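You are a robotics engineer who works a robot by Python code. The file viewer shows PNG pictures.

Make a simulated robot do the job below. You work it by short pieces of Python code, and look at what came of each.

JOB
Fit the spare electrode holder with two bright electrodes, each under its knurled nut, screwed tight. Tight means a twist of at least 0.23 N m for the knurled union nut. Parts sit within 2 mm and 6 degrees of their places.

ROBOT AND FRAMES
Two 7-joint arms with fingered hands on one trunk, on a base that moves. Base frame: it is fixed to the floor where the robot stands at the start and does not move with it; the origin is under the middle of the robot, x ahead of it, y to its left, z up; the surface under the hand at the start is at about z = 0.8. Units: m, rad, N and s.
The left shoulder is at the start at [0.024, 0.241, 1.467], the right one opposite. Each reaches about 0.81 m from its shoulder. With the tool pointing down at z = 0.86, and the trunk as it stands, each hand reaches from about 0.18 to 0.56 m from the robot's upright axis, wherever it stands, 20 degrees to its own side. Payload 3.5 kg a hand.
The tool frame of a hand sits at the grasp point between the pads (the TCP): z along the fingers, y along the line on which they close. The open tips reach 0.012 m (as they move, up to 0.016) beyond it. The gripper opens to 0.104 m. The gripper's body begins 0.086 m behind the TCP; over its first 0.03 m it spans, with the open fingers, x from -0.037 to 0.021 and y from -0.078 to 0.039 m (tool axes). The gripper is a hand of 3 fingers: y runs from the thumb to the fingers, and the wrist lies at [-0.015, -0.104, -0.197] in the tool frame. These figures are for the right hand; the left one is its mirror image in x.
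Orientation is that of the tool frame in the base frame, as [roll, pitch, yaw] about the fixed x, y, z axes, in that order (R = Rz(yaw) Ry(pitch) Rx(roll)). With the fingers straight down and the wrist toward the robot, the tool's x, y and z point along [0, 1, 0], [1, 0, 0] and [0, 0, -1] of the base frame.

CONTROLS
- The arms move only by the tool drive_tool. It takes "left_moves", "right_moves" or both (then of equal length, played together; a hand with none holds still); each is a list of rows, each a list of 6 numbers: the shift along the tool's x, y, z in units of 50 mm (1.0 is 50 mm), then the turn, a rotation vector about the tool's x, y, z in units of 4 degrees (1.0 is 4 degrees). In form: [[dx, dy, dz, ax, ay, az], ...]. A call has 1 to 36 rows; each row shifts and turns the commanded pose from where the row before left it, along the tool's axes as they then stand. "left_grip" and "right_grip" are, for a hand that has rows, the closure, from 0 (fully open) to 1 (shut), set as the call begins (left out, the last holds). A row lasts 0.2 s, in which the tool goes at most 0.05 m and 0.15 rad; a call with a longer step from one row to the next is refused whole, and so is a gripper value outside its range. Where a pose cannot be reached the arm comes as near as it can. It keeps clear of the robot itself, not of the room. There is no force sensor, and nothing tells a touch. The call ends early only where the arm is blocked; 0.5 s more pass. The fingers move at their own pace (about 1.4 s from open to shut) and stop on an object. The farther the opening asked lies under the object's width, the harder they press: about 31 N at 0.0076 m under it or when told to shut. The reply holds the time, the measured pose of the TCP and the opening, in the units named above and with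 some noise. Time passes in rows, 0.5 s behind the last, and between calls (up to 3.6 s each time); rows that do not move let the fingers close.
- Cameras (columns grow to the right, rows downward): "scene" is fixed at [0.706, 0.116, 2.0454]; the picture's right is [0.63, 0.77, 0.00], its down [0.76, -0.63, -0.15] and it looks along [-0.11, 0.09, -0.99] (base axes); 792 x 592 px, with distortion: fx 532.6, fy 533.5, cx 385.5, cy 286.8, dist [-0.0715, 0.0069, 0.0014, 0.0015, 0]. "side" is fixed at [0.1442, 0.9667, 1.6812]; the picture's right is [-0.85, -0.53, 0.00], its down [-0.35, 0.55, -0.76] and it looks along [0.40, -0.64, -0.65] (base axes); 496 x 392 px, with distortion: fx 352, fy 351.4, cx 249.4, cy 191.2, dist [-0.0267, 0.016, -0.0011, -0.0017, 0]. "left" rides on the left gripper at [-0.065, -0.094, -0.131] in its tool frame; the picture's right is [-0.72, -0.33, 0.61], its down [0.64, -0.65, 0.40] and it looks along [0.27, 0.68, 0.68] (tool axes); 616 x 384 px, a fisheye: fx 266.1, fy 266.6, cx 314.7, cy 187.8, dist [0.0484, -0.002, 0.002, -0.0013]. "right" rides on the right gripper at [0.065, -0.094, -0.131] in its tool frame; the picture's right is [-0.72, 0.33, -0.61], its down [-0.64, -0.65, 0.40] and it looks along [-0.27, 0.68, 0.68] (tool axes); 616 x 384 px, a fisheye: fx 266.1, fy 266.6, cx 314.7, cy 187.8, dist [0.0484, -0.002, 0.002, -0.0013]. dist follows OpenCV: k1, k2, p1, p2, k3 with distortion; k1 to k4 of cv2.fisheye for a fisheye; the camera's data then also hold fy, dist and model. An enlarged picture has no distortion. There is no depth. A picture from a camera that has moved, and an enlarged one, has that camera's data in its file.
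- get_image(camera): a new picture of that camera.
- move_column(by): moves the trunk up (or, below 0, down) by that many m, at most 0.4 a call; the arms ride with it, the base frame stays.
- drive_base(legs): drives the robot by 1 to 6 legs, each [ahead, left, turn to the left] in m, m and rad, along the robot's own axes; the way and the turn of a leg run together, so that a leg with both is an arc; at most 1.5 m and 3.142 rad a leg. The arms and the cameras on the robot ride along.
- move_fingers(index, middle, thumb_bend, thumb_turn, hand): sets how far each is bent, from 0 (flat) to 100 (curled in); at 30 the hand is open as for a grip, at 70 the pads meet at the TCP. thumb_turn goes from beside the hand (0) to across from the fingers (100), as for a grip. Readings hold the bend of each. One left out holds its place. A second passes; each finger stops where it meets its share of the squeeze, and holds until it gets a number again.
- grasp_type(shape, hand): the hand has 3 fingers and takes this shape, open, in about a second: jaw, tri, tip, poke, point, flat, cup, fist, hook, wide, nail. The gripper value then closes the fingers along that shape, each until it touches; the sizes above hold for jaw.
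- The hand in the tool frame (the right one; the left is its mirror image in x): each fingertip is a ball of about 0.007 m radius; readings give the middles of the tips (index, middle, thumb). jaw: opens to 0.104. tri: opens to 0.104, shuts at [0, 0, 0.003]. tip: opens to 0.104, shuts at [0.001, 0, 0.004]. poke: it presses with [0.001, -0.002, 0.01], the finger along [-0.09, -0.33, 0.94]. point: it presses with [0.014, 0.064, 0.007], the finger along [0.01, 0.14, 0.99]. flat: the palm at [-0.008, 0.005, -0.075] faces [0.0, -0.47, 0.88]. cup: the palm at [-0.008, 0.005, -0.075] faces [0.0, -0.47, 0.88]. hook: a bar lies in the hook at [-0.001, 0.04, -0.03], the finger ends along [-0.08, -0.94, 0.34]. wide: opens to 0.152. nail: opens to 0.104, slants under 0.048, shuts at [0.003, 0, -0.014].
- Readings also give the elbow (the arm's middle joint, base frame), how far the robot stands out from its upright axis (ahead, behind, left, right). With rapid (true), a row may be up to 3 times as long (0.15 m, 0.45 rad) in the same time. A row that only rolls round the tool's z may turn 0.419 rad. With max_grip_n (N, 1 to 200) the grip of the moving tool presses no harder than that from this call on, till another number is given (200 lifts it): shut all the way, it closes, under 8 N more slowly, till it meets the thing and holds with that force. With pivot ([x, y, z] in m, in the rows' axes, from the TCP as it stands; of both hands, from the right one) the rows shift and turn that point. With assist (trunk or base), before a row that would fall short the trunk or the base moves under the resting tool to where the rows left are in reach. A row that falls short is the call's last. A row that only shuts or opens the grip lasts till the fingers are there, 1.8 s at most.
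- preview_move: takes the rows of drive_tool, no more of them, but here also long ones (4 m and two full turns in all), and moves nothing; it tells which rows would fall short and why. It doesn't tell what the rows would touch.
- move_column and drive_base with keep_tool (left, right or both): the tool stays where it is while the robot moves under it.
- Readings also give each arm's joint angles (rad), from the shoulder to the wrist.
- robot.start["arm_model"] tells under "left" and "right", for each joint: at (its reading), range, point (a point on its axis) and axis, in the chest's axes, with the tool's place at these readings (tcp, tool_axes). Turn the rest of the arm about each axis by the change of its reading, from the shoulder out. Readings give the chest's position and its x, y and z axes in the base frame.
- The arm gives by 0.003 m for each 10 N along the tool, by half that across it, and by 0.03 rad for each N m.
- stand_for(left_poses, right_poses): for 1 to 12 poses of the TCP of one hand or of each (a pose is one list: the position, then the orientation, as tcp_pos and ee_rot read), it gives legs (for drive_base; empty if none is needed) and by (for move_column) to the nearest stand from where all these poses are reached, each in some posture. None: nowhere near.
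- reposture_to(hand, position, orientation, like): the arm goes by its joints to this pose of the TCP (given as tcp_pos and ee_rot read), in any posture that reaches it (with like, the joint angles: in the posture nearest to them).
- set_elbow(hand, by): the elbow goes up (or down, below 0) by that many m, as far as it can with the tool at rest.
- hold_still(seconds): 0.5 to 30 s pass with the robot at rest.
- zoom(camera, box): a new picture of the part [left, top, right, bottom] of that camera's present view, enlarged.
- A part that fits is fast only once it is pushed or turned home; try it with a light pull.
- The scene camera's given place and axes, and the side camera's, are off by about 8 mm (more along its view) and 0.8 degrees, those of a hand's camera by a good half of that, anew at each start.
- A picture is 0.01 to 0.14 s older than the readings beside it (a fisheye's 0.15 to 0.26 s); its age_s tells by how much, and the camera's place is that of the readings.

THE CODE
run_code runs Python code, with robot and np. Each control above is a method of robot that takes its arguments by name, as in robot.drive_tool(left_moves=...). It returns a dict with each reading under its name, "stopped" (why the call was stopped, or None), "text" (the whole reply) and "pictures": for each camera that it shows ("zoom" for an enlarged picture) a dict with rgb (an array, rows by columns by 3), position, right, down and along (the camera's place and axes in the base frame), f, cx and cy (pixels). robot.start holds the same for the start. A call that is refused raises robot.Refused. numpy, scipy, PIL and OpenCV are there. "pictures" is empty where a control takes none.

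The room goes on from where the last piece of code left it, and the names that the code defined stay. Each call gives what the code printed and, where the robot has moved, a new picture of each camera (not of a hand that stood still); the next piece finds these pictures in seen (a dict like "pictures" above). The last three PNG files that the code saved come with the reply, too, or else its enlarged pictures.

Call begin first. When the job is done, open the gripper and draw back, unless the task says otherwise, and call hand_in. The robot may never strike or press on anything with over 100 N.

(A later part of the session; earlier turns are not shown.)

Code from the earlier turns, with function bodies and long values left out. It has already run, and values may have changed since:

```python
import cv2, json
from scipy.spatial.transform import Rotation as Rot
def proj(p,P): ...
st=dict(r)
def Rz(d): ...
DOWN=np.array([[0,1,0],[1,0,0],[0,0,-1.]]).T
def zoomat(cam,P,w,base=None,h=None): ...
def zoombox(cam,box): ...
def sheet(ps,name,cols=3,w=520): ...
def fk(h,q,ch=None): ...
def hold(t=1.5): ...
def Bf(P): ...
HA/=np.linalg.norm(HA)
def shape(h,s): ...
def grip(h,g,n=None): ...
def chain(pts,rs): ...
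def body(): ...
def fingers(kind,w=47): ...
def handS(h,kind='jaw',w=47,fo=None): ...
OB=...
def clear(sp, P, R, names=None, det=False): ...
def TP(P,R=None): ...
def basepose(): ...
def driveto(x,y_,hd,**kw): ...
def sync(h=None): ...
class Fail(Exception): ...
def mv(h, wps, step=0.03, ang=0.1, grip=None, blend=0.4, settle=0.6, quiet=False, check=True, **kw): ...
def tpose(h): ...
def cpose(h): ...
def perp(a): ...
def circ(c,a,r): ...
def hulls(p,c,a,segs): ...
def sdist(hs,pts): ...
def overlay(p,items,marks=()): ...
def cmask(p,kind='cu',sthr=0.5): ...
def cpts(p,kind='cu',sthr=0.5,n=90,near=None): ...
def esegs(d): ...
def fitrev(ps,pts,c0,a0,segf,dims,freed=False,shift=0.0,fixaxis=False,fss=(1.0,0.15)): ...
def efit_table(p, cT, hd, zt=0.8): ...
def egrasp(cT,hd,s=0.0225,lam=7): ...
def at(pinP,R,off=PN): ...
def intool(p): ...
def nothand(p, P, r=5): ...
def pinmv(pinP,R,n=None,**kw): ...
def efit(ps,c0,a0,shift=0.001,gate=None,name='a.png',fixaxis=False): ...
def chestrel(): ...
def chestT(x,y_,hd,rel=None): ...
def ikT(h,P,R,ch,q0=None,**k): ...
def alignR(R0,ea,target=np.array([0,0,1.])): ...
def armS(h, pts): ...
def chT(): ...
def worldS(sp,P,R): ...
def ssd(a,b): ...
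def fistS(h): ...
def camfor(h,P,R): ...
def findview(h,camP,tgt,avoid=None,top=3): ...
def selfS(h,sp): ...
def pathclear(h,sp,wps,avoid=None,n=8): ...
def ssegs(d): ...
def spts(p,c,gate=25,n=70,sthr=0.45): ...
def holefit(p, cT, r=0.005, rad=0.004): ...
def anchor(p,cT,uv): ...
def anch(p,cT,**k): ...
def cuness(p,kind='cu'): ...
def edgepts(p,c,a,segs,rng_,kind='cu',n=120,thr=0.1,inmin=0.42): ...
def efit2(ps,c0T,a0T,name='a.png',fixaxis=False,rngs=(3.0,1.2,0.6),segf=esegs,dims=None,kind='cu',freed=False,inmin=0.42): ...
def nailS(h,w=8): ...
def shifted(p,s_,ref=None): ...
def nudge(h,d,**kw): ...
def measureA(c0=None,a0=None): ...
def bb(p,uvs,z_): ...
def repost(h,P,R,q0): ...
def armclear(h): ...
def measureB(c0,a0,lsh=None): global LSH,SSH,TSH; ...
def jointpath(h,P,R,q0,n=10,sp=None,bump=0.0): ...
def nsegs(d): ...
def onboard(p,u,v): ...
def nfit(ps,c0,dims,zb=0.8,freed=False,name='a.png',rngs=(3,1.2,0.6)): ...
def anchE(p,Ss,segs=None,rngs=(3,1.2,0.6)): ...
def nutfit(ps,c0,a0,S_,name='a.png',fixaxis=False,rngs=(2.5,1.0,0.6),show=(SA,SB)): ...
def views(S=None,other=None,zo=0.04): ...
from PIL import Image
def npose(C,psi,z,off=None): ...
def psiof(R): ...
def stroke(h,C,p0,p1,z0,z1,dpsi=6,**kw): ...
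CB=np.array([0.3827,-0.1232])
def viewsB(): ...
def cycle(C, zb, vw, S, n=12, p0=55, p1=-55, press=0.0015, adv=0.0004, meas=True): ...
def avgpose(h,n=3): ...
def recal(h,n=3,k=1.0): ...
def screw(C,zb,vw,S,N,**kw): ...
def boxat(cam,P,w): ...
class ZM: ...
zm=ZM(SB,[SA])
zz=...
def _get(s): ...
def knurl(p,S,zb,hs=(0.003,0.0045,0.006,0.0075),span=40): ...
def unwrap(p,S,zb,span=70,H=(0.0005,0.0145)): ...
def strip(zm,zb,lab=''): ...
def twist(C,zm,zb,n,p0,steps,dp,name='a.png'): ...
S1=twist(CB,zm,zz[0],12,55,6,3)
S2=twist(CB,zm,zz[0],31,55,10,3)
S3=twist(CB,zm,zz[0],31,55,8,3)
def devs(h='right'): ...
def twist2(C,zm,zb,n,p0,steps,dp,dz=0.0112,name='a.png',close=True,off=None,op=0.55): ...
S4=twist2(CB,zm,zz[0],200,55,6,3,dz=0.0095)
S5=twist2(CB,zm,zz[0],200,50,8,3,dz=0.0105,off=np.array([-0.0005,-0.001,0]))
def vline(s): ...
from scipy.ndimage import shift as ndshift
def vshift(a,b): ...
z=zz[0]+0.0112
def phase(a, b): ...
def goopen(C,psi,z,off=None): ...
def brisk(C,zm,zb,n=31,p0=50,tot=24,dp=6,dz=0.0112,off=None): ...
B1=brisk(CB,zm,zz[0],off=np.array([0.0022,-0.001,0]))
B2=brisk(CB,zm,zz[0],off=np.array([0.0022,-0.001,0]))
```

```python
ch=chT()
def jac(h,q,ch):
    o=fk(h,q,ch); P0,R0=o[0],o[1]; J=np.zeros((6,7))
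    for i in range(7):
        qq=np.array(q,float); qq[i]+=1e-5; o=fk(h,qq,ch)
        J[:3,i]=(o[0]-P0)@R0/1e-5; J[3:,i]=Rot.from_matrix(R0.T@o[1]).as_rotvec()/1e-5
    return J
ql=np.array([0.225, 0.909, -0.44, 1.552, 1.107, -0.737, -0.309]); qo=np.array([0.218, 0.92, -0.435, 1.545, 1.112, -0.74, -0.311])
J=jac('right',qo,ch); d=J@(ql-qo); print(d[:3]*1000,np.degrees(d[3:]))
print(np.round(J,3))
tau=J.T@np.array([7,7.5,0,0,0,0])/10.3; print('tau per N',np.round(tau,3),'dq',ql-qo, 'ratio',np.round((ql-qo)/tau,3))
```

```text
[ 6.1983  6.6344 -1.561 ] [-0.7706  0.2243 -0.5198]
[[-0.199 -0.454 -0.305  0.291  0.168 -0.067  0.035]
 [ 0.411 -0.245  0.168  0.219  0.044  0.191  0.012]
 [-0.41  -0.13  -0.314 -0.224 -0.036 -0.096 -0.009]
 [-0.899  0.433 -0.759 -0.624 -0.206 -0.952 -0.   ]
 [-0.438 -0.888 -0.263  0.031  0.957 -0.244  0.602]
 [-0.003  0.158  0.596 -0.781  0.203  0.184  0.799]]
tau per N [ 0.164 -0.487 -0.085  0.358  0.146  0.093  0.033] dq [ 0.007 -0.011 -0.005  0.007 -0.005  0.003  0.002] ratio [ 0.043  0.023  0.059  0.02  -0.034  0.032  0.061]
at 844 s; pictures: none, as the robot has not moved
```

```python
off=np.array([0.0022,-0.001,0]); z=zz[0]+0.0125
goopen(CB,50,z,off)
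def lg(l): print(l,np.round(devs(),2),round(tpose('right')[0][2],4),np.round(np.array(st['right_fingertips']).ravel()*1000,1),st['right_bend'])
lg('open'); grip('right',1.0,31); lg('grip'); ims=[zoombox('left',zm.bl)['rgb']]
z0=tpose('right')[0][2]
for k in range(1,6):
    mv('right',[npose(CB,50,z-0.0016*k,off)],blend=0,quiet=True,settle=0); lg(k*1.6); ims.append(zoombox('left',zm.bl)['rgb'])
    if z0-tpose('right')[0][2]>0.0045 or np.abs(devs()[:2]).max()>4: break
mv('right',[npose(CB,50,tpose('right')[0][2],off)],blend=0,quiet=True,settle=0); lg('back')
grip('right',0.55); lg('open')
goopen(CB,50,z,off)
sheet([i[150:560,120:530] for i in ims],'a.png',cols=3,w=500)
```

```text
open [-0.73 -0.41  0.15  0.09  0.06 -0.17] 0.856 [  8.5  30.    3.5  -8.9  30.2   4.    0.  -31.9   2.8] [52.0, 52.0, 52.0, 100.0]
grip [-0.8  -0.34  0.35  0.21  0.06 -0.17] 0.8558 [  8.3  15.4   3.9  -9.1  14.    3.   -0.2 -20.5   3.2] [62.0, 65.0, 60.0, 100.0]
1.6 [-1.72 -1.13 -2.05 -0.09 -0.    0.29] 0.8566 [ 10.4  16.4   3.8  -9.2  13.5   3.1  -0.4 -18.7   2.7] [63.0, 66.0, 61.0, 100.0]
3.2 [-2.   -1.27 -3.25 -0.21 -0.    0.29] 0.8562 [ 10.4  15.2   3.8  -9.2  13.5   3.1  -0.4 -18.7   2.7] [63.0, 66.0, 61.0, 100.0]
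4.800000000000001 [-2.07 -1.34 -4.75 -0.21 -0.12  0.29] 0.8561 [ 10.4  15.2   3.8  -9.2  13.5   3.1  -0.4 -18.7   2.7] [63.0, 66.0, 61.0, 100.0]
6.4 [ 0.12 -1.26 -6.15 -0.21 -0.12  0.29] 0.8559 [ 10.4  15.2   3.8  -9.2  13.5   3.1  -0.4 -18.7   2.7] [63.0, 67.0, 61.0, 100.0]
8.0 [-0.16 -1.26 -7.25 -0.26 -0.06  0.23] 0.8554 [ 12.   14.3   4.3 -10.4  11.8   2.9   1.1 -19.2   2.9] [64.0, 67.0, 61.0, 100.0]
back [-0.87 -0.98  0.5  -0.09 -0.11  0.23] 0.8549 [ 10.1  15.6   3.9 -11.6  13.1   4.1   0.1 -18.1   3.2] [63.0, 67.0, 61.0, 100.0]
open [-1.15 -1.26  1.5  -0.09  0.17  0.06] 0.8539 [  8.6  30.5   4.2  -9.1  30.8   3.1   0.1 -31.6   2.4] [52.0, 52.0, 51.0, 100.0]
at 854 s; pictures: scene, right, side, a.png
```

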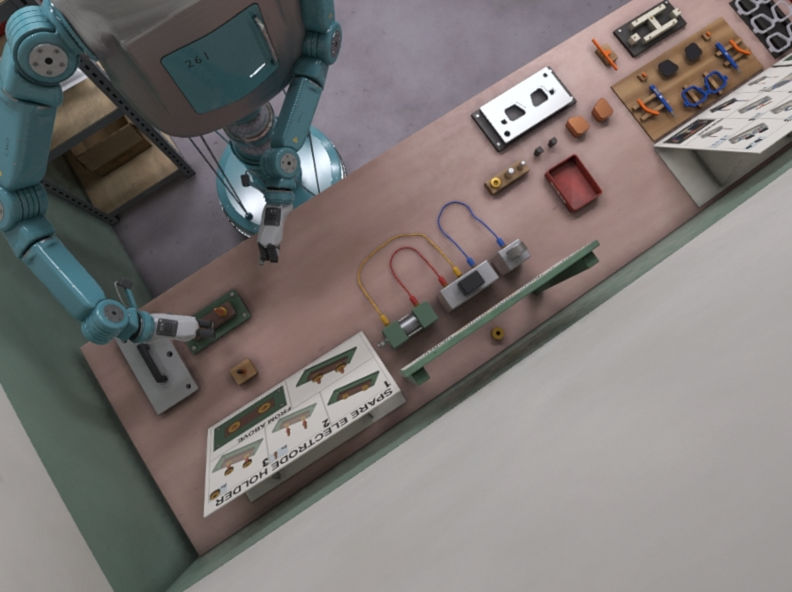

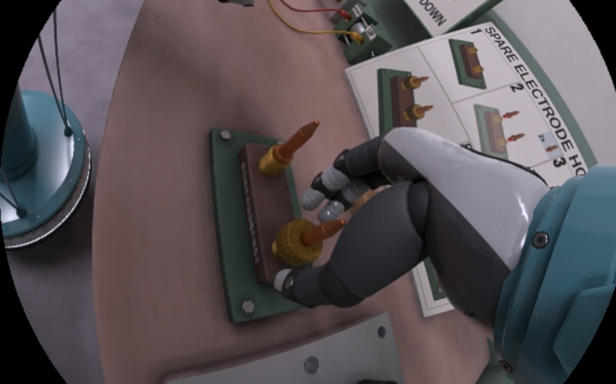

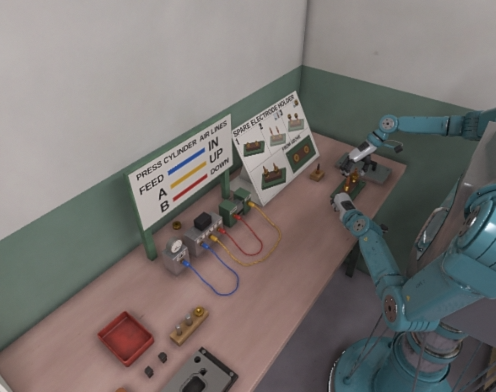

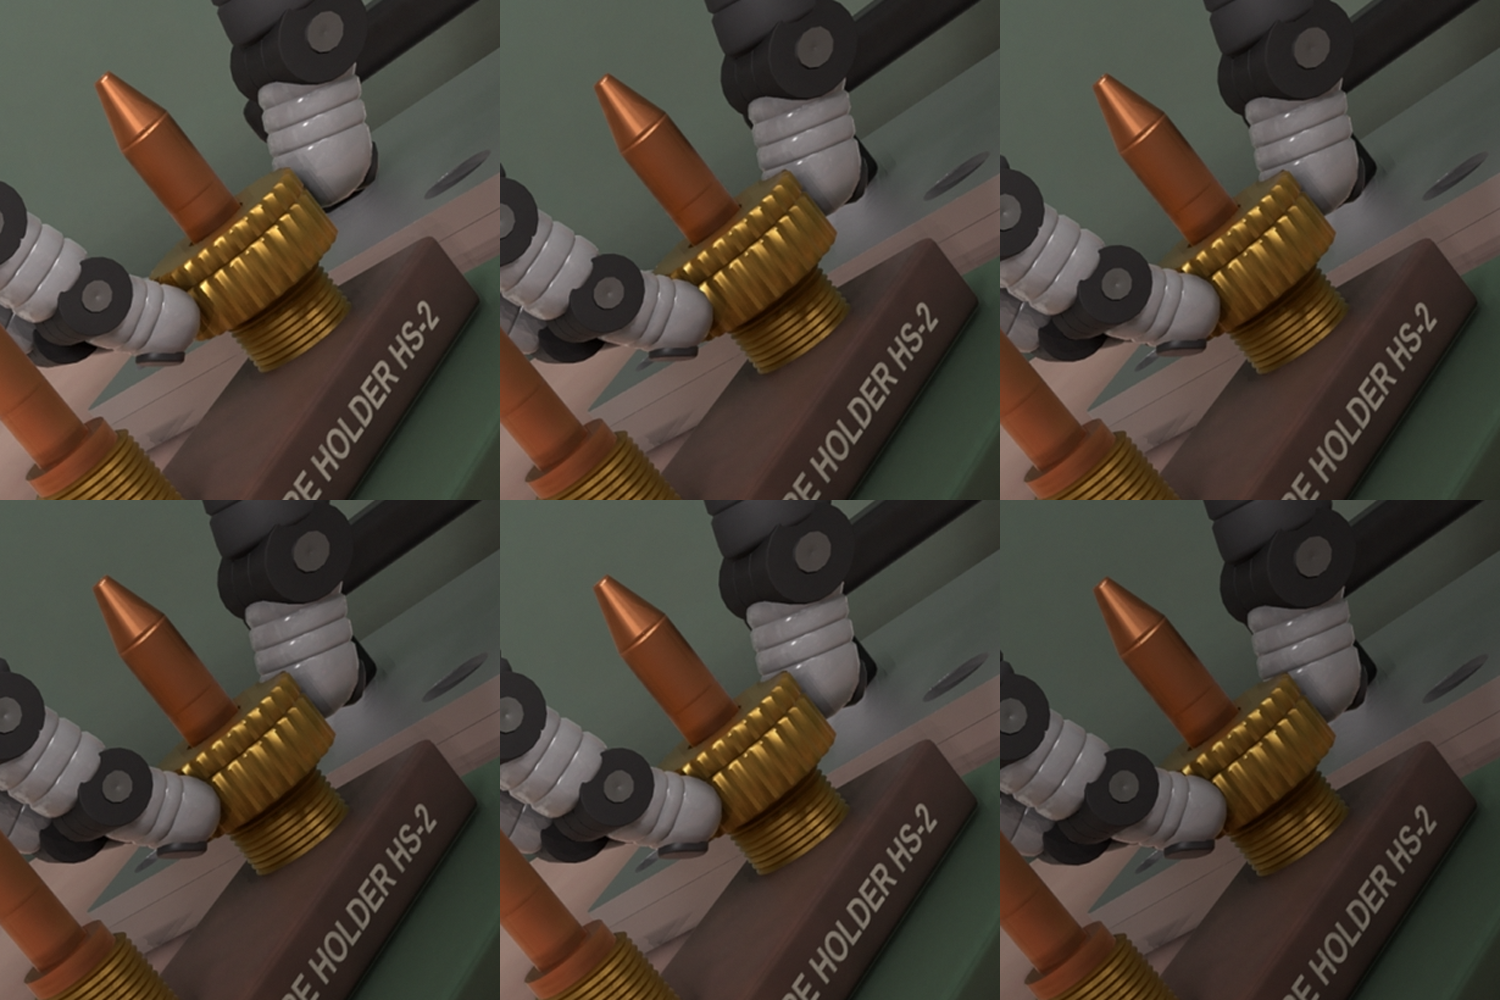

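```python
z=zz[0]+0.0115
goopen(CB,50,z,off)
lg('open'); grip('right',1.0,31); hold(1.0); lg('grip'); ims=[]
z0=tpose('right')[0][2]
for dz_ in (4,7,9,11,13):
    mv('right',[npose(CB,50,z-dz_*1e-3,off)],blend=0,quiet=True,settle=0,step=0.002); lg(dz_); ims.append(zoombox('left',zm.bl)['rgb'])
    if z0-tpose('right')[0][2]>0.003 or np.abs(devs()[:2]).max()>4: break
mv('right',[npose(CB,50,tpose('right')[0][2]+0.001,off)],blend=0,quiet=True,settle=0); lg('back')
grip('right',0.55); lg('open')
goopen(CB,50,z,off)
sheet([i[150:560,120:530] for i in ims],'a.png',cols=3,w=500); zm.z(zz[0],None)
```

```text
open [ 0.75  1.08  1.15 -0.09  0.06  0.06] 0.854 [  8.6  30.5   4.2  -9.1  30.8   3.1   0.1 -31.6   2.4] [52.0, 52.0, 51.0, 100.0]
grip [ 0.68  1.01  1.35 -0.09  0.06  0.06] 0.8538 [  8.8  13.9   3.6  -9.5  14.2   3.   -0.1 -20.    2.8] [65.0, 65.0, 59.0, 100.0]
4 [ 0.61  0.79 -2.65 -0.21  0.06  0.12] 0.8538 [  8.8  13.9   3.6 -10.9  11.8   3.1  -0.5 -19.1   2.5] [65.0, 67.0, 59.0, 100.0]
7 [-2.01  1.42 -6.25 -0.26 -0.23  0.35] 0.8544 [ 11.9  14.    2.9  -8.   12.    3.1   1.8 -20.4   2.3] [65.0, 67.0, 59.0, 100.0]
9 [-1.94  1.77 -7.85 -0.32 -0.34  0.35] 0.854 [ 10.7  14.3   2.5  -8.   12.    3.1   1.8 -20.4   2.3] [65.0, 67.0, 59.0, 100.0]
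11 [-0.1  -0.06 -8.85 -0.26 -0.23  0.06] 0.853 [  8.4  12.9   3.5 -11.7  11.1   2.1   0.2 -19.8   2. ] [66.0, 68.0, 59.0, 100.0]
13 [ 0.61 -0.34 -8.75  0.09 -0.52 -0.11] 0.8509 [  8.4  12.9   3.5 -11.5   9.8   2.2   0.2 -19.8   2. ] [66.0, 70.0, 58.0, 100.0]
back [ 1.03  0.79  0.    0.15 -0.4  -0.11] 0.8519 [  8.8  14.1   2.3 -12.1  12.    1.9   0.2 -19.8   2. ] [65.0, 69.0, 59.0, 100.0]
open [ 1.38  1.86  1.5   0.26 -0.4   0.06] 0.8504 [  9.1  30.2   4.7  -9.5  30.3   3.7  -0.2 -31.3   2.4] [52.0, 52.0, 50.0, 100.0]
nut z mm [-6.45 -6.6 ]
at 865 s; pictures: scene, side, a.png
```

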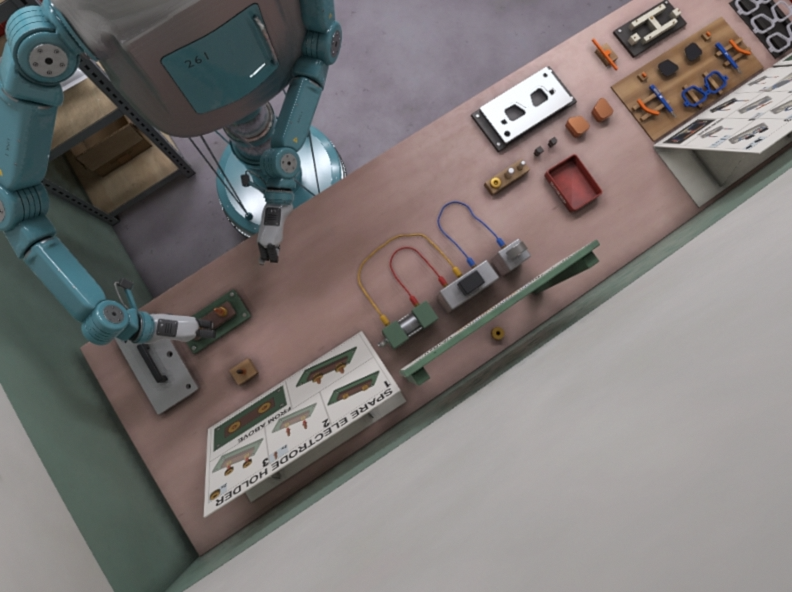

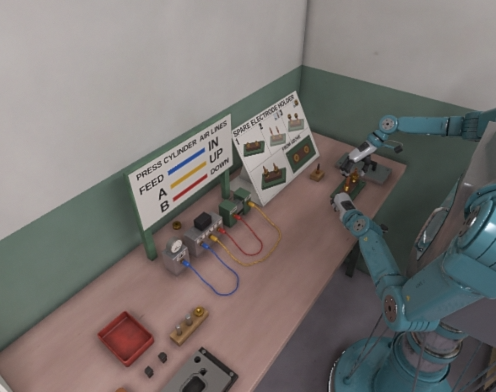

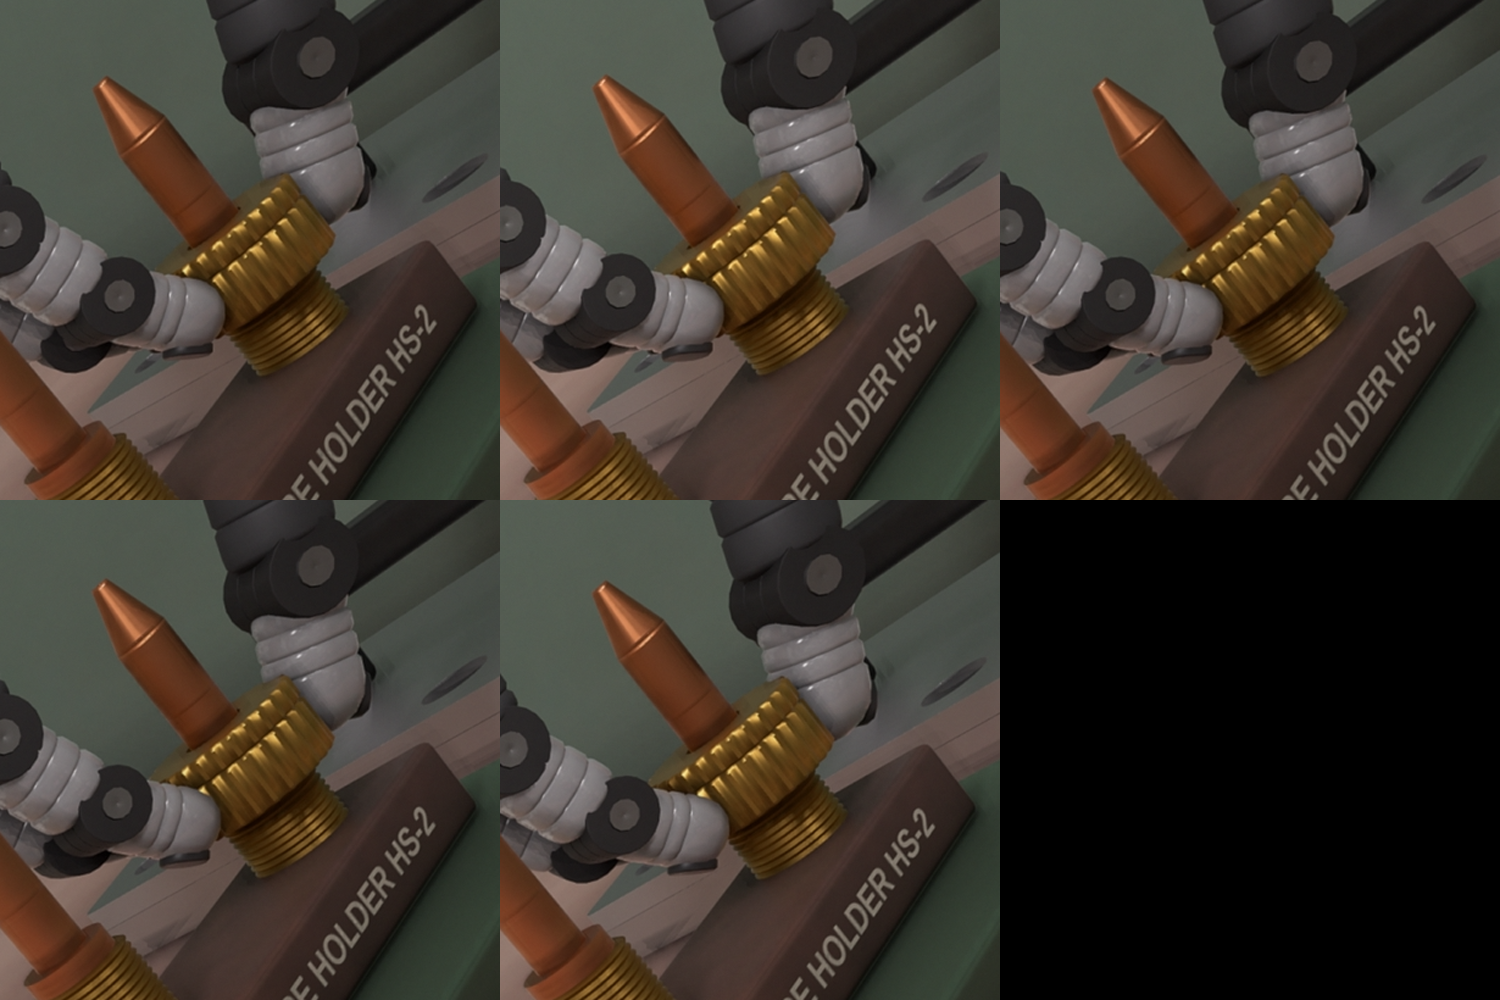

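```python
goopen(CB,10,z,off)
mv('right',[npose(CB,10,0.93,off)],step=0.01)
N1=np.array([0.7734,0.4464,0.80])
a=zoomat('scene',Bf(N1+[-0.06,0,0.03]),260); b=zoomat('side',Bf(N1+[-0.06,0,0.03]),150)
c=zoomat('scene',Bf(np.array([0.46,0.64,0.81])),110); d=zoomat('side',Bf(np.array([0.46,0.64,0.81])),110)
sheet([a['rgb'],b['rgb'],c['rgb'],d['rgb']],'a.png',cols=2,w=800)
print(OB)
```

```text
right T [ 0.3844 -0.1266  0.9298] dev mm [ 0.3 -1.4 -0.2] deg [ 0.03 -0.15 -0.28] w 0.0476 q [0.213, 1.079, -0.414, 1.84, 0.831, -0.871, 0.346] elbT [ 0.0236 -0.2556  1.1632]
{'sign': [0.711, 0.726, 0.2, 0.615, 0.951, 1.155], 'legR': [0.724, 0.751, 0.214, 0.238, 0.8, 1.14], 'legL': [0.724, 0.751, 0.577, 0.602, 0.8, 1.14], 'valve': [0.621, 0.67, 0.377, 0.506, 0.8, 0.883], 'black': [0.628, 0.662, 0.417, 0.466, 0.8, 0.915], 'cyl': [0.621, 0.669, 0.2, 0.342, 0.8, 0.883], 'feed': [0.62, 0.671, 0.537, 0.592, 0.8, 0.884], 'gauge': [0.628, 0.657, 0.54, 0.588, 0.8, 0.93], 'plugs': [0.57, 0.63, 0.22, 0.58, 0.8, 0.865], 'wall': [0.817, 1.2, -1, 2, 0, 3], 'wallR': [-2, 2, -1, -0.397, 0, 3], 'table': [0.253, 0.813, -0.4, 2.5, 0.75, 0.8], 'holder': [0.345, 0.42, -0.165, -0.012, 0.8, 0.817], 'holder2': [0.366, 0.399, -0.141, -0.038, 0.8, 0.832], 'plate': [0.29, 0.53, -0.31, -0.19, 0.8, 0.82], 'handle': [0.34, 0.47, -0.27, -0.23, 0.8, 0.86], 'burnt': [0.49, 0.54, -0.115, -0.06, 0.8, 0.87], 'sockA': [0.3735, 0.3915, -0.0646, -0.0466, 0.8, 0.85], 'sockB': [0.3736, 0.3916, -0.1323, -0.1143, 0.8, 0.85], 'fixture': [0.29, 0.42, 0.7, 0.955, 0.8, 0.845], 'pins': [0.455, 0.5, 0.62, 0.745, 0.8, 0.875], 'tray': [0.53, 0.68, 0.76, 0.89, 0.8, 0.84], 'pegs': [0.44, 0.5, 0.78, 1.05, 0.8, 0.85], 'board2': [0.61, 0.82, 1.05, 1.5, 0.8, 1.1], 'elA': [0.375, 0.39, -0.063, -0.048, 0.8, 0.897], 'elB': [0.375, 0.39, -0.131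, -0.116, 0.8, 0.897], 'board0_': [0.58, 0.610687, -0.234, 0.19, 0.8, 0.8270000000000001], 'board1_': [0.595687, 0.626374, -0.234, 0.19, 0.8270000000000001, 0.8540000000000001], 'board2_': [0.611374, 0.642061, -0.234, 0.19, 0.8540000000000001, 0.8810000000000001], 'board3_': [0.627061, 0.657748, -0.234, 0.19, 0.881, 0.908], 'board4_': [0.642748, 0.673435, -0.234, 0.19, 0.908, 0.935], 'board5_': [0.658435, 0.689122, -0.234, 0.19, 0.935, 0.9620000000000001], 'board6_': [0.674122, 0.704809, -0.234, 0.19, 0.9620000000000001, 0.9890000000000001], 'board7_': [0.689809, 0.7204959999999999, -0.234, 0.19, 0.9890000000000001, 1.016], 'board8_': [0.7054959999999999, 0.7361829999999999, -0.234, 0.19, 1.016, 1.043], 'board9_': [0.721183, 0.75187, -0.234, 0.19, 1.0430000000000001, 1.07], 'prop': [0.6, 0.78, -0.234, 0.19, 0.8, 0.81]}
at 872 s; pictures: scene, right, side, a.png
```

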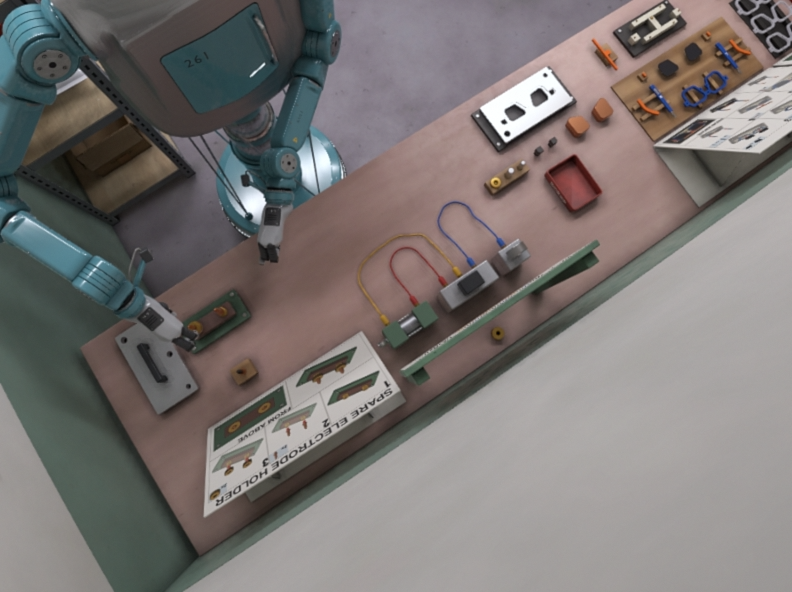

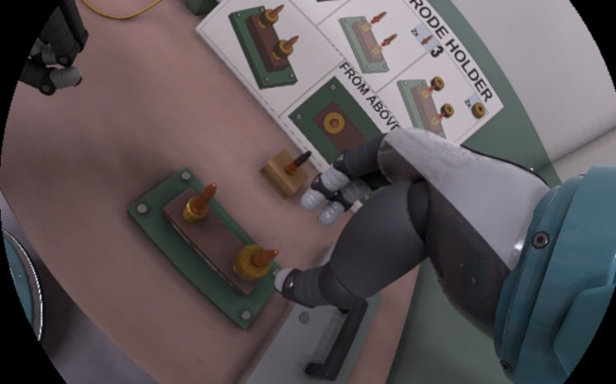

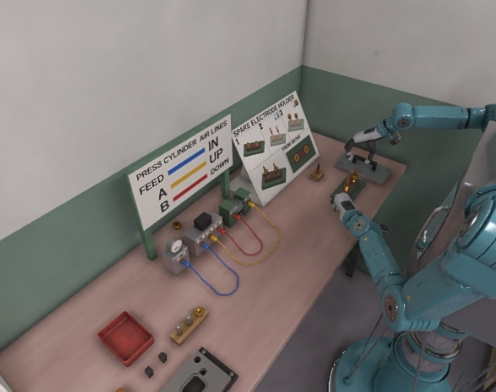

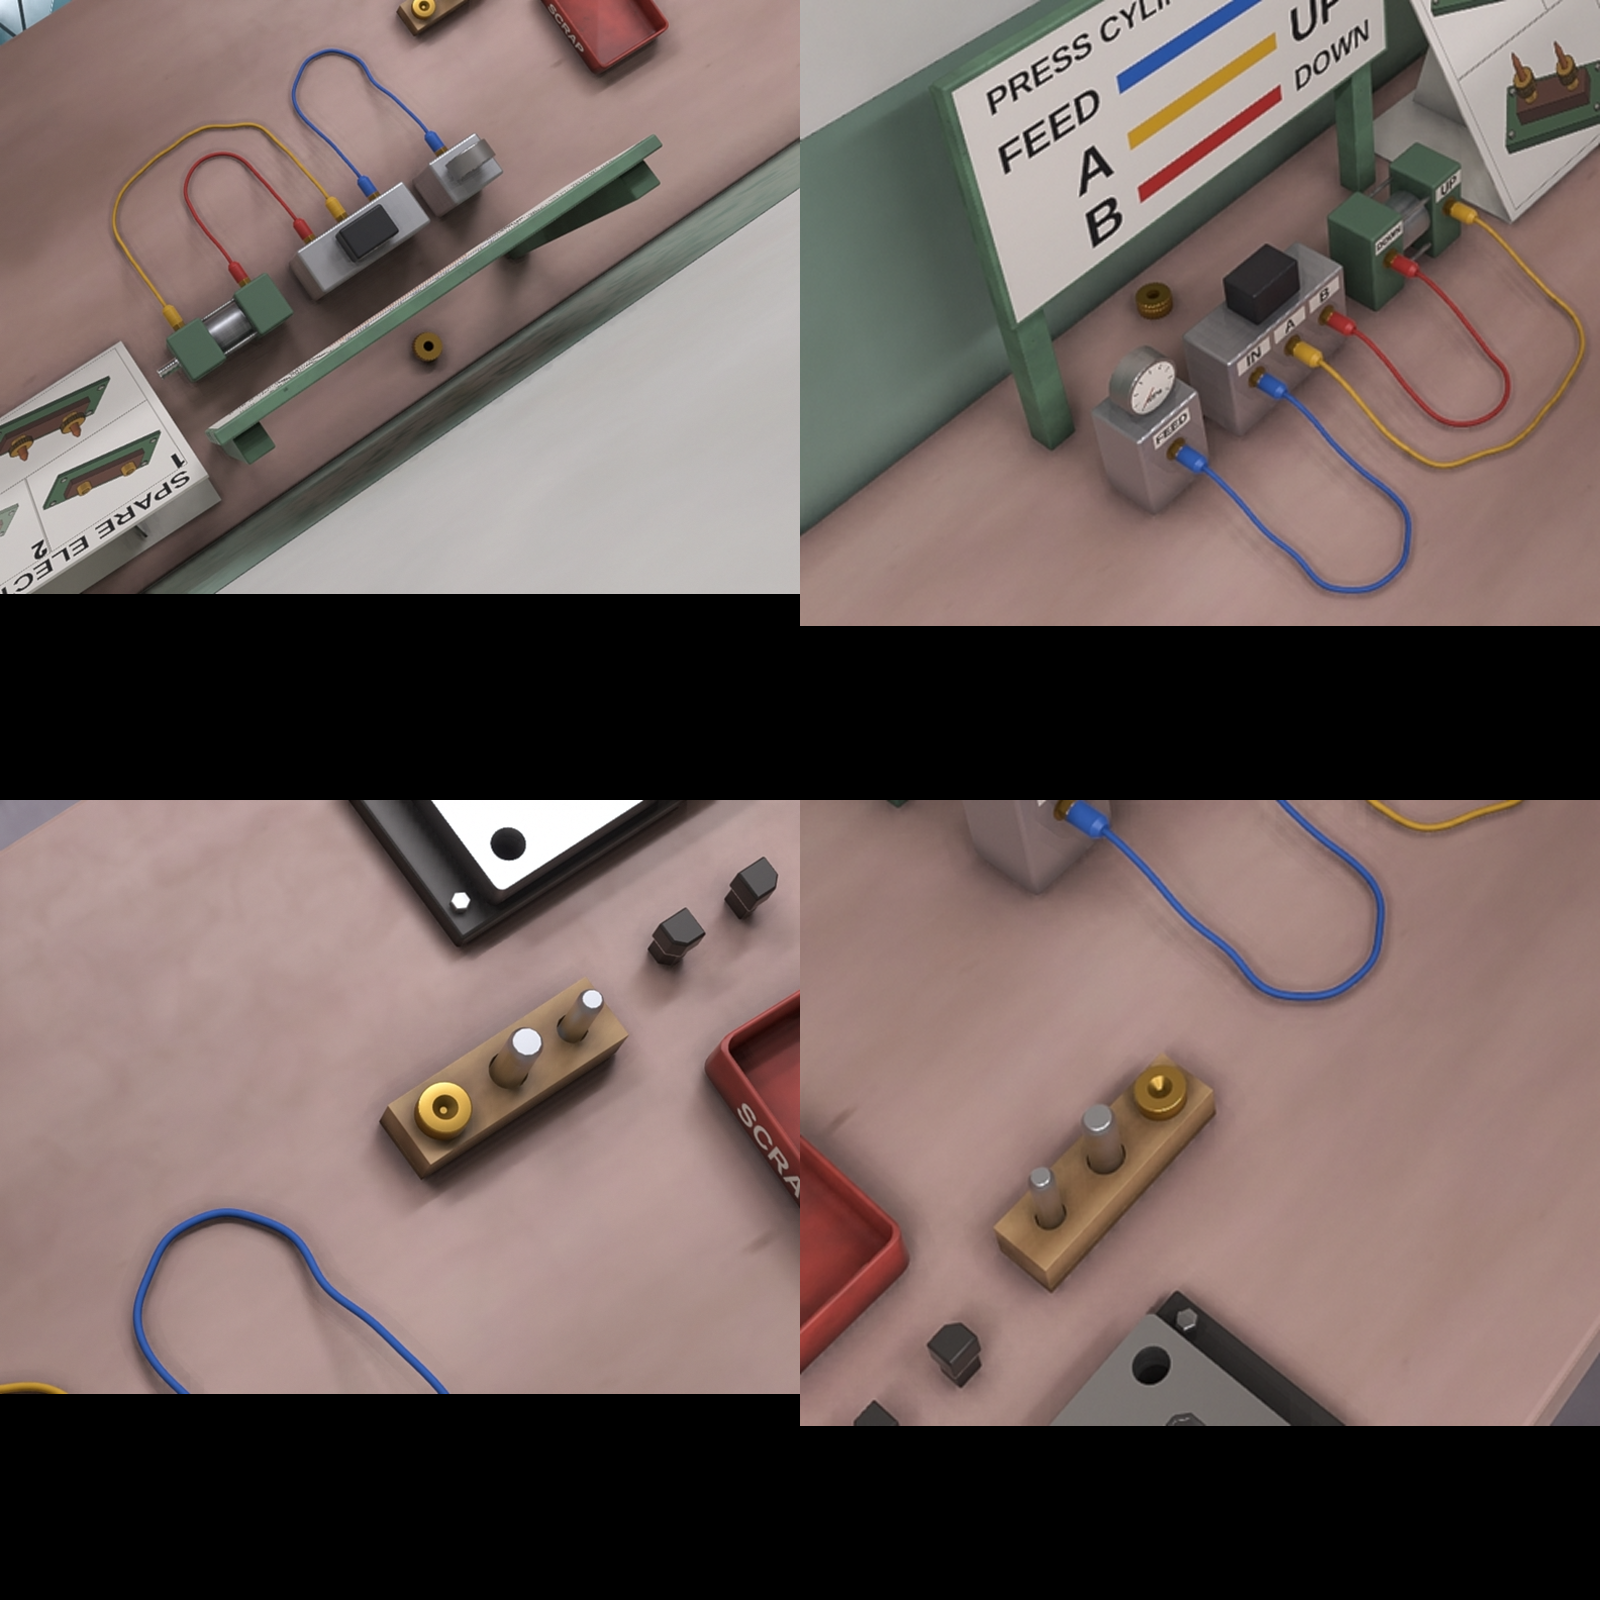

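```python
import matplotlib
from scipy.optimize import minimize
NAMES=['sign','legR','legL','valve','black','cyl','feed','gauge','plugs','wall','pins','tray']+['board%d_'%i for i in range(10)]
BX=np.array([OB[n] for n in NAMES]); LO=BX[:,0::2]; HI=BX[:,1::2]
def cl_many(C,r):  # C (n,k,3)
    q=np.maximum(LO-C[:,:,None,:],C[:,:,None,:]-HI)
    d=np.linalg.norm(np.maximum(q,0),axis=3)+np.minimum(q.max(3),0)-r[None,:,None]
    return d.min((1,2))
def thin(sp,k=2): return sp
def best_pose(sp,tip,tgt,cons=None,N=1500,seed=0,tabm=0.0,R0=None,iters=14):
    rng=np.random.default_rng(seed); loc=sp[:,:3]-tip
    far=np.linalg.norm(loc,axis=1)>0.035
    def score(Rs):
        C=np.einsum('nij,kj->nki',Rs,loc)+tgt
        s=cl_many(C,sp[:,3])
        zc=C[:,:,2]-sp[:,3]-0.8
        s=np.minimum(s,zc[:,far].min(1)+0.003)
        s=s+5*np.minimum(zc[:,~far].min(1)-tabm,0)
        if cons: s=s+cons(Rs)
        return s
    if R0 is None:
        Rs=Rot.random(N*3,random_state=seed).as_matrix(); Rs=Rs[(Rs@HA)[:,2]<0.1]
        if cons: Rs=Rs[np.argsort(-cons(Rs))]
        Rs=Rs[:N]
    else: Rs=np.array([R0]*6)
    s=score(Rs); sig=0.25
    for it in range(iters):
        i=np.argsort(-s)[:6]; Rs=Rs[i]; s=s[i]
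        Q=(Rot.from_rotvec(rng.normal(size=(6*25,3))*sig).as_matrix()@np.repeat(Rs,25,0))
        Rs=np.concatenate([Rs,Q]); s=np.r_[s,score(Q)]; sig*=0.75
    i=np.argmax(s); return s[i],Rs[i]
import time
def tipS(h,w=40):
    hh=w/2+7.3; s=(hh-30.5)/(30.5-12.3)
    o=chain([(-10,-30,-90),(-6,-42-9*s,-51),(-2,-41-17*s,-16),(0,-hh,3)],[14,11,9,7.5])
    o+=chain([(-13,29,-80),(-8,41+14*s,-36),(-4,37+17*s,-10),(-1,hh,4)],[9,9,8,7.5])
    o+=chain([(10,32,-78),(10,27,-28),(9,1,-33),(8,-3,-55)],[9,9,8,7.5])
    return handS(h,fo=o)
consY=lambda Rs:-0.3*np.maximum(np.abs(Rs[:,2,1])-0.12,0)
t0=time.time()
for h in ('left','right'):
    sp=tipS(h,42); print(h,'pinch',len(sp))
    for x in (0.70,0.72,0.745,0.7734):
        print(x,[ (y,round(1000*best_pose(sp,np.array([0,0,0.0035]),np.array([x,y,0.8095]),consY,N=500,tabm=0.0)[0])) for y in (0.33,0.36,0.40,0.4464,0.49,0.52,0.55)])
print(time.time()-t0)
```

```text
left pinch 193
0.7 [(0.33, 5), (0.36, 5), (0.4, 5), (0.4464, 3), (0.49, -1), (0.52, 2), (0.55, 2)]
0.72 [(0.33, 11), (0.36, 13), (0.4, 13), (0.4464, 6), (0.49, 5), (0.52, 11), (0.55, 6)]
0.745 [(0.33, 16), (0.36, 15), (0.4, 13), (0.4464, 10), (0.49, 13), (0.52, 12), (0.55, 3)]
0.7734 [(0.33, 9), (0.36, 4), (0.4, 3), (0.4464, 3), (0.49, 0), (0.52, -1), (0.55, -6)]
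right pinch 193
0.7 [(0.33, 7), (0.36, 5), (0.4, 0), (0.4464, 1), (0.49, 5), (0.52, 5), (0.55, 2)]
0.72 [(0.33, 16), (0.36, 11), (0.4, 6), (0.4464, 6), (0.49, 12), (0.52, 11), (0.55, 5)]
0.745 [(0.33, 15), (0.36, 15), (0.4, 16), (0.4464, 10), (0.49, 12), (0.52, 12), (0.55, 11)]
0.7734 [(0.33, 9), (0.36, 9), (0.4, 9), (0.4464, 5), (0.49, 3), (0.52, 8), (0.55, 6)]
121.42068719863892
at 872 s; pictures: none, as the robot has not moved
```

```python
def desc(R):
    a=R@HA; return 'HAaz %.0f el %.0f'%(np.degrees(np.arctan2(a[1],a[0])),np.degrees(np.arcsin(a[2])))+' x'+str(np.round(R[:,0],2))+' y'+str(np.round(R[:,1],2))
t0=time.time()
for h in ('left','right'):
    sg=1 if h=='left' else -1
    for kind,tip in (('flat',[11*sg,106,-19.5]),('point',[-14*sg,63,0])):
        sp=handS(h,kind); tip=np.array(tip)*1e-3
        for xy in ((0.7734,0.4464),(0.745,0.40),(0.745,0.49),(0.775,0.53),(0.778,0.6)):
            s,R=best_pose(sp,tip,np.r_[xy,0.820],N=500,tabm=0.012)
            P=np.r_[xy,0.820]-R@tip
            print(h,kind,xy,round(s*1000,1),desc(R),clear(sp,P,R,det=True))
print(time.time()-t0)
```

```text
left flat (0.7734, 0.4464) 20.1 HAaz 42 el -60 x[-0.54  0.84  0.09] y[ 0.82  0.55 -0.14] {'sign': 20.1, 'valve': 20.5, 'black': 20.2, 'cyl': 20.3, 'table': 12.5}
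left flat (0.745, 0.4) 21.8 HAaz 16 el -74 x[-0.35  0.94 -0.02] y[ 0.88  0.32 -0.36] {'sign': 21.8, 'valve': 21.8, 'black': 21.9, 'cyl': 21.9, 'table': 12.5}
left flat (0.745, 0.49) 15.8 HAaz -42 el -64 x[-0.5   0.76 -0.42] y[ 0.84  0.29 -0.47] {'sign': 15.9, 'valve': 15.9, 'black': 15.9, 'feed': 25.7, 'gauge': 15.8, 'table': 12.5}
left flat (0.775, 0.53) 13.8 HAaz -11 el -55 x[-0.64  0.58 -0.51] y[ 0.76  0.58 -0.3 ] {'sign': 13.8, 'valve': 14.2, 'black': 13.8, 'feed': 16.4, 'gauge': 13.9, 'wall': 27.7, 'table': 12.5}
left flat (0.778, 0.6) 19.4 HAaz -96 el -8 x[-0.23  0.15 -0.96] y[ 0.71 -0.65 -0.28] {'legL': 19.4, 'wall': 19.5, 'table': 12.5, 'tray': 22.6}
left point (0.7734, 0.4464) 17.7 HAaz 52 el -44 x[-0.65  0.73  0.19] y[0.76 0.63 0.14] {'sign': 17.8, 'legR': 29.8, 'valve': 17.7, 'black': 17.9, 'cyl': 19.6, 'table': 12.5}
left point (0.745, 0.4) 9.8 HAaz -60 el -55 x[-0.38  0.72 -0.58] y[ 0.87  0.08 -0.48] {'sign': 9.8, 'valve': 10.1, 'black': 9.8, 'gauge': 10.3, 'table': 12.5}
left point (0.745, 0.49) 10.2 HAaz 65 el -51 x[-0.45  0.79  0.42] y[ 0.84  0.53 -0.09] {'sign': 10.2, 'valve': 10.2, 'black': 10.4, 'table': 12.5}
left point (0.775, 0.53) 11.8 HAaz 23 el -55 x[-0.72  0.64 -0.29] y[ 0.68  0.72 -0.1 ] {'sign': 11.8, 'legL': 22.2, 'valve': 20.4, 'black': 11.8, 'feed': 18.1, 'gauge': 11.8, 'table': 12.5}
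left point (0.778, 0.6) 19.5 HAaz -85 el -38 x[-0.74  0.37 -0.56] y[ 0.58 -0.08 -0.81] {'legL': 19.5, 'wall': 22.7, 'table': 12.5}
right flat (0.7734, 0.4464) 17.2 HAaz 66 el -48 x[-0.02  0.78  0.63] y[ 0.93  0.25 -0.27] {'sign': 17.2, 'valve': 18.8, 'black': 17.3, 'cyl': 17.4, 'table': 12.5}
right flat (0.745, 0.4) 21.9 HAaz 67 el -62 x[-0.07  0.9   0.43] y[ 0.89  0.25 -0.38] {'sign': 21.9, 'valve': 22.0, 'black': 22.3, 'cyl': 21.9, 'table': 12.5}
right flat (0.745, 0.49) 17.6 HAaz 11 el -80 x[-0.03  1.    0.03] y[ 0.89  0.04 -0.46] {'sign': 17.6, 'valve': 25.7, 'black': 17.6, 'feed': 18.5, 'gauge': 17.8, 'table': 12.5}
right flat (0.775, 0.53) 16.1 HAaz 2 el -32 x[-0.14 -0.95 -0.28] y[ 0.11  0.26 -0.96] {'sign': 16.1, 'valve': 16.8, 'black': 16.1, 'feed': 25.9, 'gauge': 16.2, 'table': 12.5}
right flat (0.778, 0.6) 18.9 HAaz -103 el -66 x[ 0.49  0.78 -0.38] y[ 0.64 -0.62 -0.46] {'legL': 18.9, 'wall': 19.0, 'table': 12.1}
right point (0.7734, 0.4464) 16.2 HAaz 38 el -51 x[0.09 0.87 0.49] y[ 0.99 -0.02 -0.15] {'sign': 16.3, 'valve': 16.2, 'black': 21.0, 'cyl': 18.6, 'table': 12.5}
right point (0.745, 0.4) 11.9 HAaz 63 el -52 x[0.4  0.68 0.62] y[ 0.86 -0.06 -0.5 ] {'sign': 11.9, 'legR': 26.0, 'valve': 12.1, 'cyl': 11.9, 'table': 12.5, 'board5_': 21.3, 'board6_': 13.5, 'board7_': 19.4}
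right point (0.745, 0.49) 7.8 HAaz -37 el -63 x[ 0.26  0.95 -0.19] y[ 0.93 -0.29 -0.2 ] {'sign': 7.8, 'valve': 7.9, 'black': 26.6, 'feed': 7.8, 'gauge': 10.2, 'table': 12.5}
right point (0.775, 0.53) 11.2 HAaz 27 el -41 x[ 0.15 -0.93 -0.34] y[-0.17  0.31 -0.94] {'sign': 11.3, 'valve': 11.2, 'black': 13.8, 'feed': 11.2, 'gauge': 18.9, 'table': 12.5}
right point (0.778, 0.6) 19.5 HAaz -80 el -32 x[ 0.77  0.43 -0.47] y[ 0.59 -0.77  0.25] {'legL': 19.5, 'wall': 28.0, 'table': 12.5}
55.21185111999512
at 872 s; pictures: none, as the robot has not moved
```

```python
mv('right',[(np.array([0.40,-0.11,0.975]),Rz(20)@DOWN)],step=0.02)
shape('right','tip'); grip('right',0.58); hold(0.6)
print(st['right_fingertips'],st['right_width'],st['right_bend'])
def drawS(p,W_,col=(0,255,0)):
    im=p['rgb'].copy()
    for s in W_:
        X=Bf(s[:3])-p['position']; d=X@p['along']
        if d<0.02: continue
        u,v=proj(p,Bf(s[:3])); cv2.circle(im,(int(round(u)),int(round(v))),int(p['f']*s[3]/d),col,1)
    return im
P,R=tpose('right'); W_=worldS(tipS('right',42),P,R)[::2]
a=zoomat('left',Bf(P+[0,0,0.04]),190); b=shifted(zoomat('side',Bf(P+[0,0,0.05]),75),SSH); c=zoomat('scene',Bf(P+[0,0,0.05]),130)
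sheet([a['rgb'],b['rgb'],c['rgb'],drawS(a,W_),drawS(b,W_),drawS(c,W_)],'a.png',cols=3,w=616)
```

```text
right T [ 0.3992 -0.1103  0.9747] dev mm [-0.8 -0.3 -0.3] deg [ 0.    0.16 -0.2 ] w 0.0476 q [0.375, 1.098, -0.447, 1.834, 1.047, -0.96, 0.112] elbT [ 0.0457 -0.2549  1.1752]
[[-0.0003, 0.0287, 0.0044], [-0.0087, -0.0036, -0.0466], [-0.0001, -0.03, 0.0033]] 0.0435 [53.0, 93.0, 53.0, 100.0]
Traceback (most recent call last):
  File "code138", line 13, in <module>
    sheet([a['rgb'],b['rgb'],c['rgb'],drawS(a,W_),drawS(b,W_),drawS(c,W_)],'a.png',cols=3,w=616)
           ~^^^^^^^
TypeError: 'NoneType' object is not subscriptable
at 876 s; pictures: scene, right, side, 1813_zoom.png, 1815_zoom.png
```

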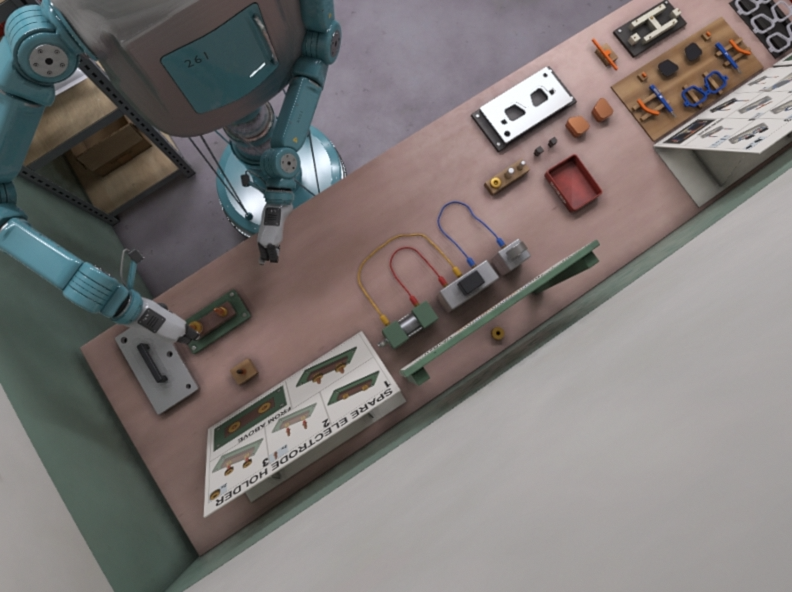

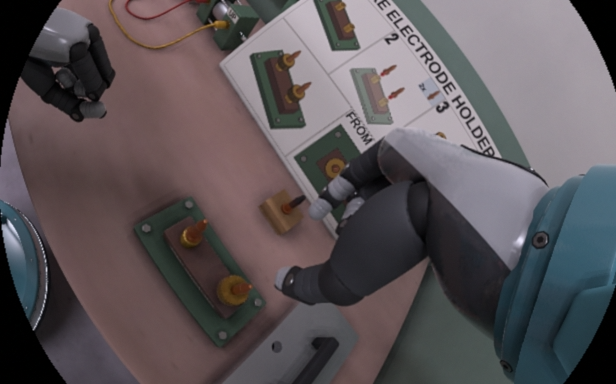

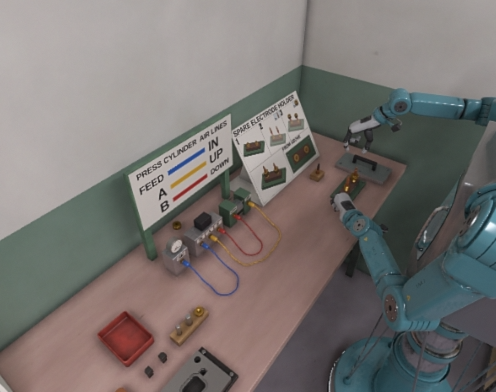

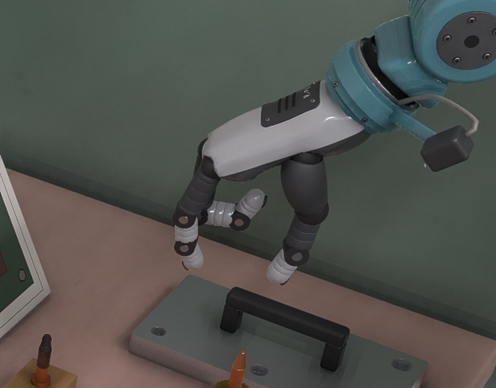

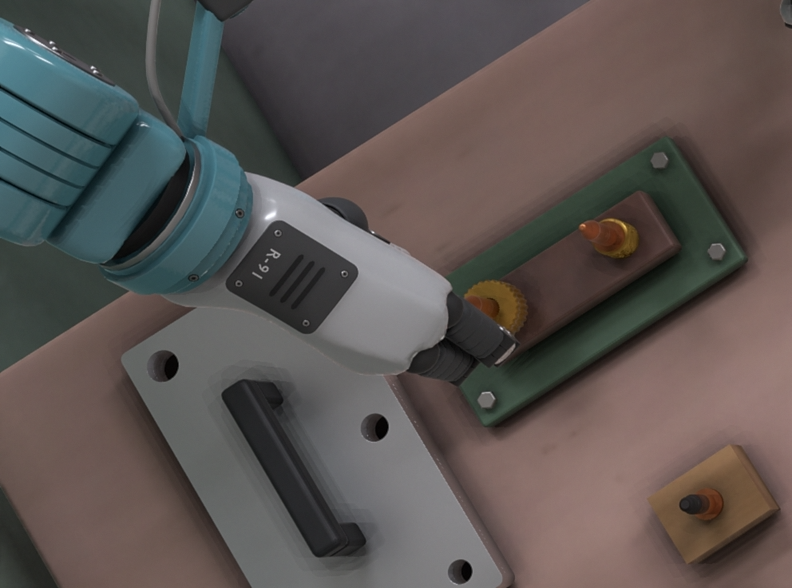

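```python
def hullS(p,W_,col=(0,255,0),im=None):
    im=p['rgb'].copy() if im is None else im
    m=np.zeros(im.shape[:2],np.uint8)
    for s in W_:
        X=Bf(s[:3])-p['position']; d=X@p['along']
        if d<0.03: continue
        u,v=proj(p,Bf(s[:3]))
        if abs(u)<5000 and abs(v)<5000: cv2.circle(m,(int(round(u)),int(round(v))),int(round(p['f']*s[3]/d)),255,-1)
    cs,_=cv2.findContours(m,cv2.RETR_LIST,cv2.CHAIN_APPROX_NONE); cv2.drawContours(im,cs,-1,col,1); return im
W_=worldS(tipS('right',43.5),P,R)
b=shifted(zoomat('side',Bf(P+[-0.04,-0.02,0.09]),95),SSH); c=zoomat('scene',Bf(P+[-0.06,-0.02,0.09]),160)
sheet([hullS(b,W_),hullS(c,W_)],'a.png',cols=2,w=900)
```

```text
at 876 s; pictures: a.png
```

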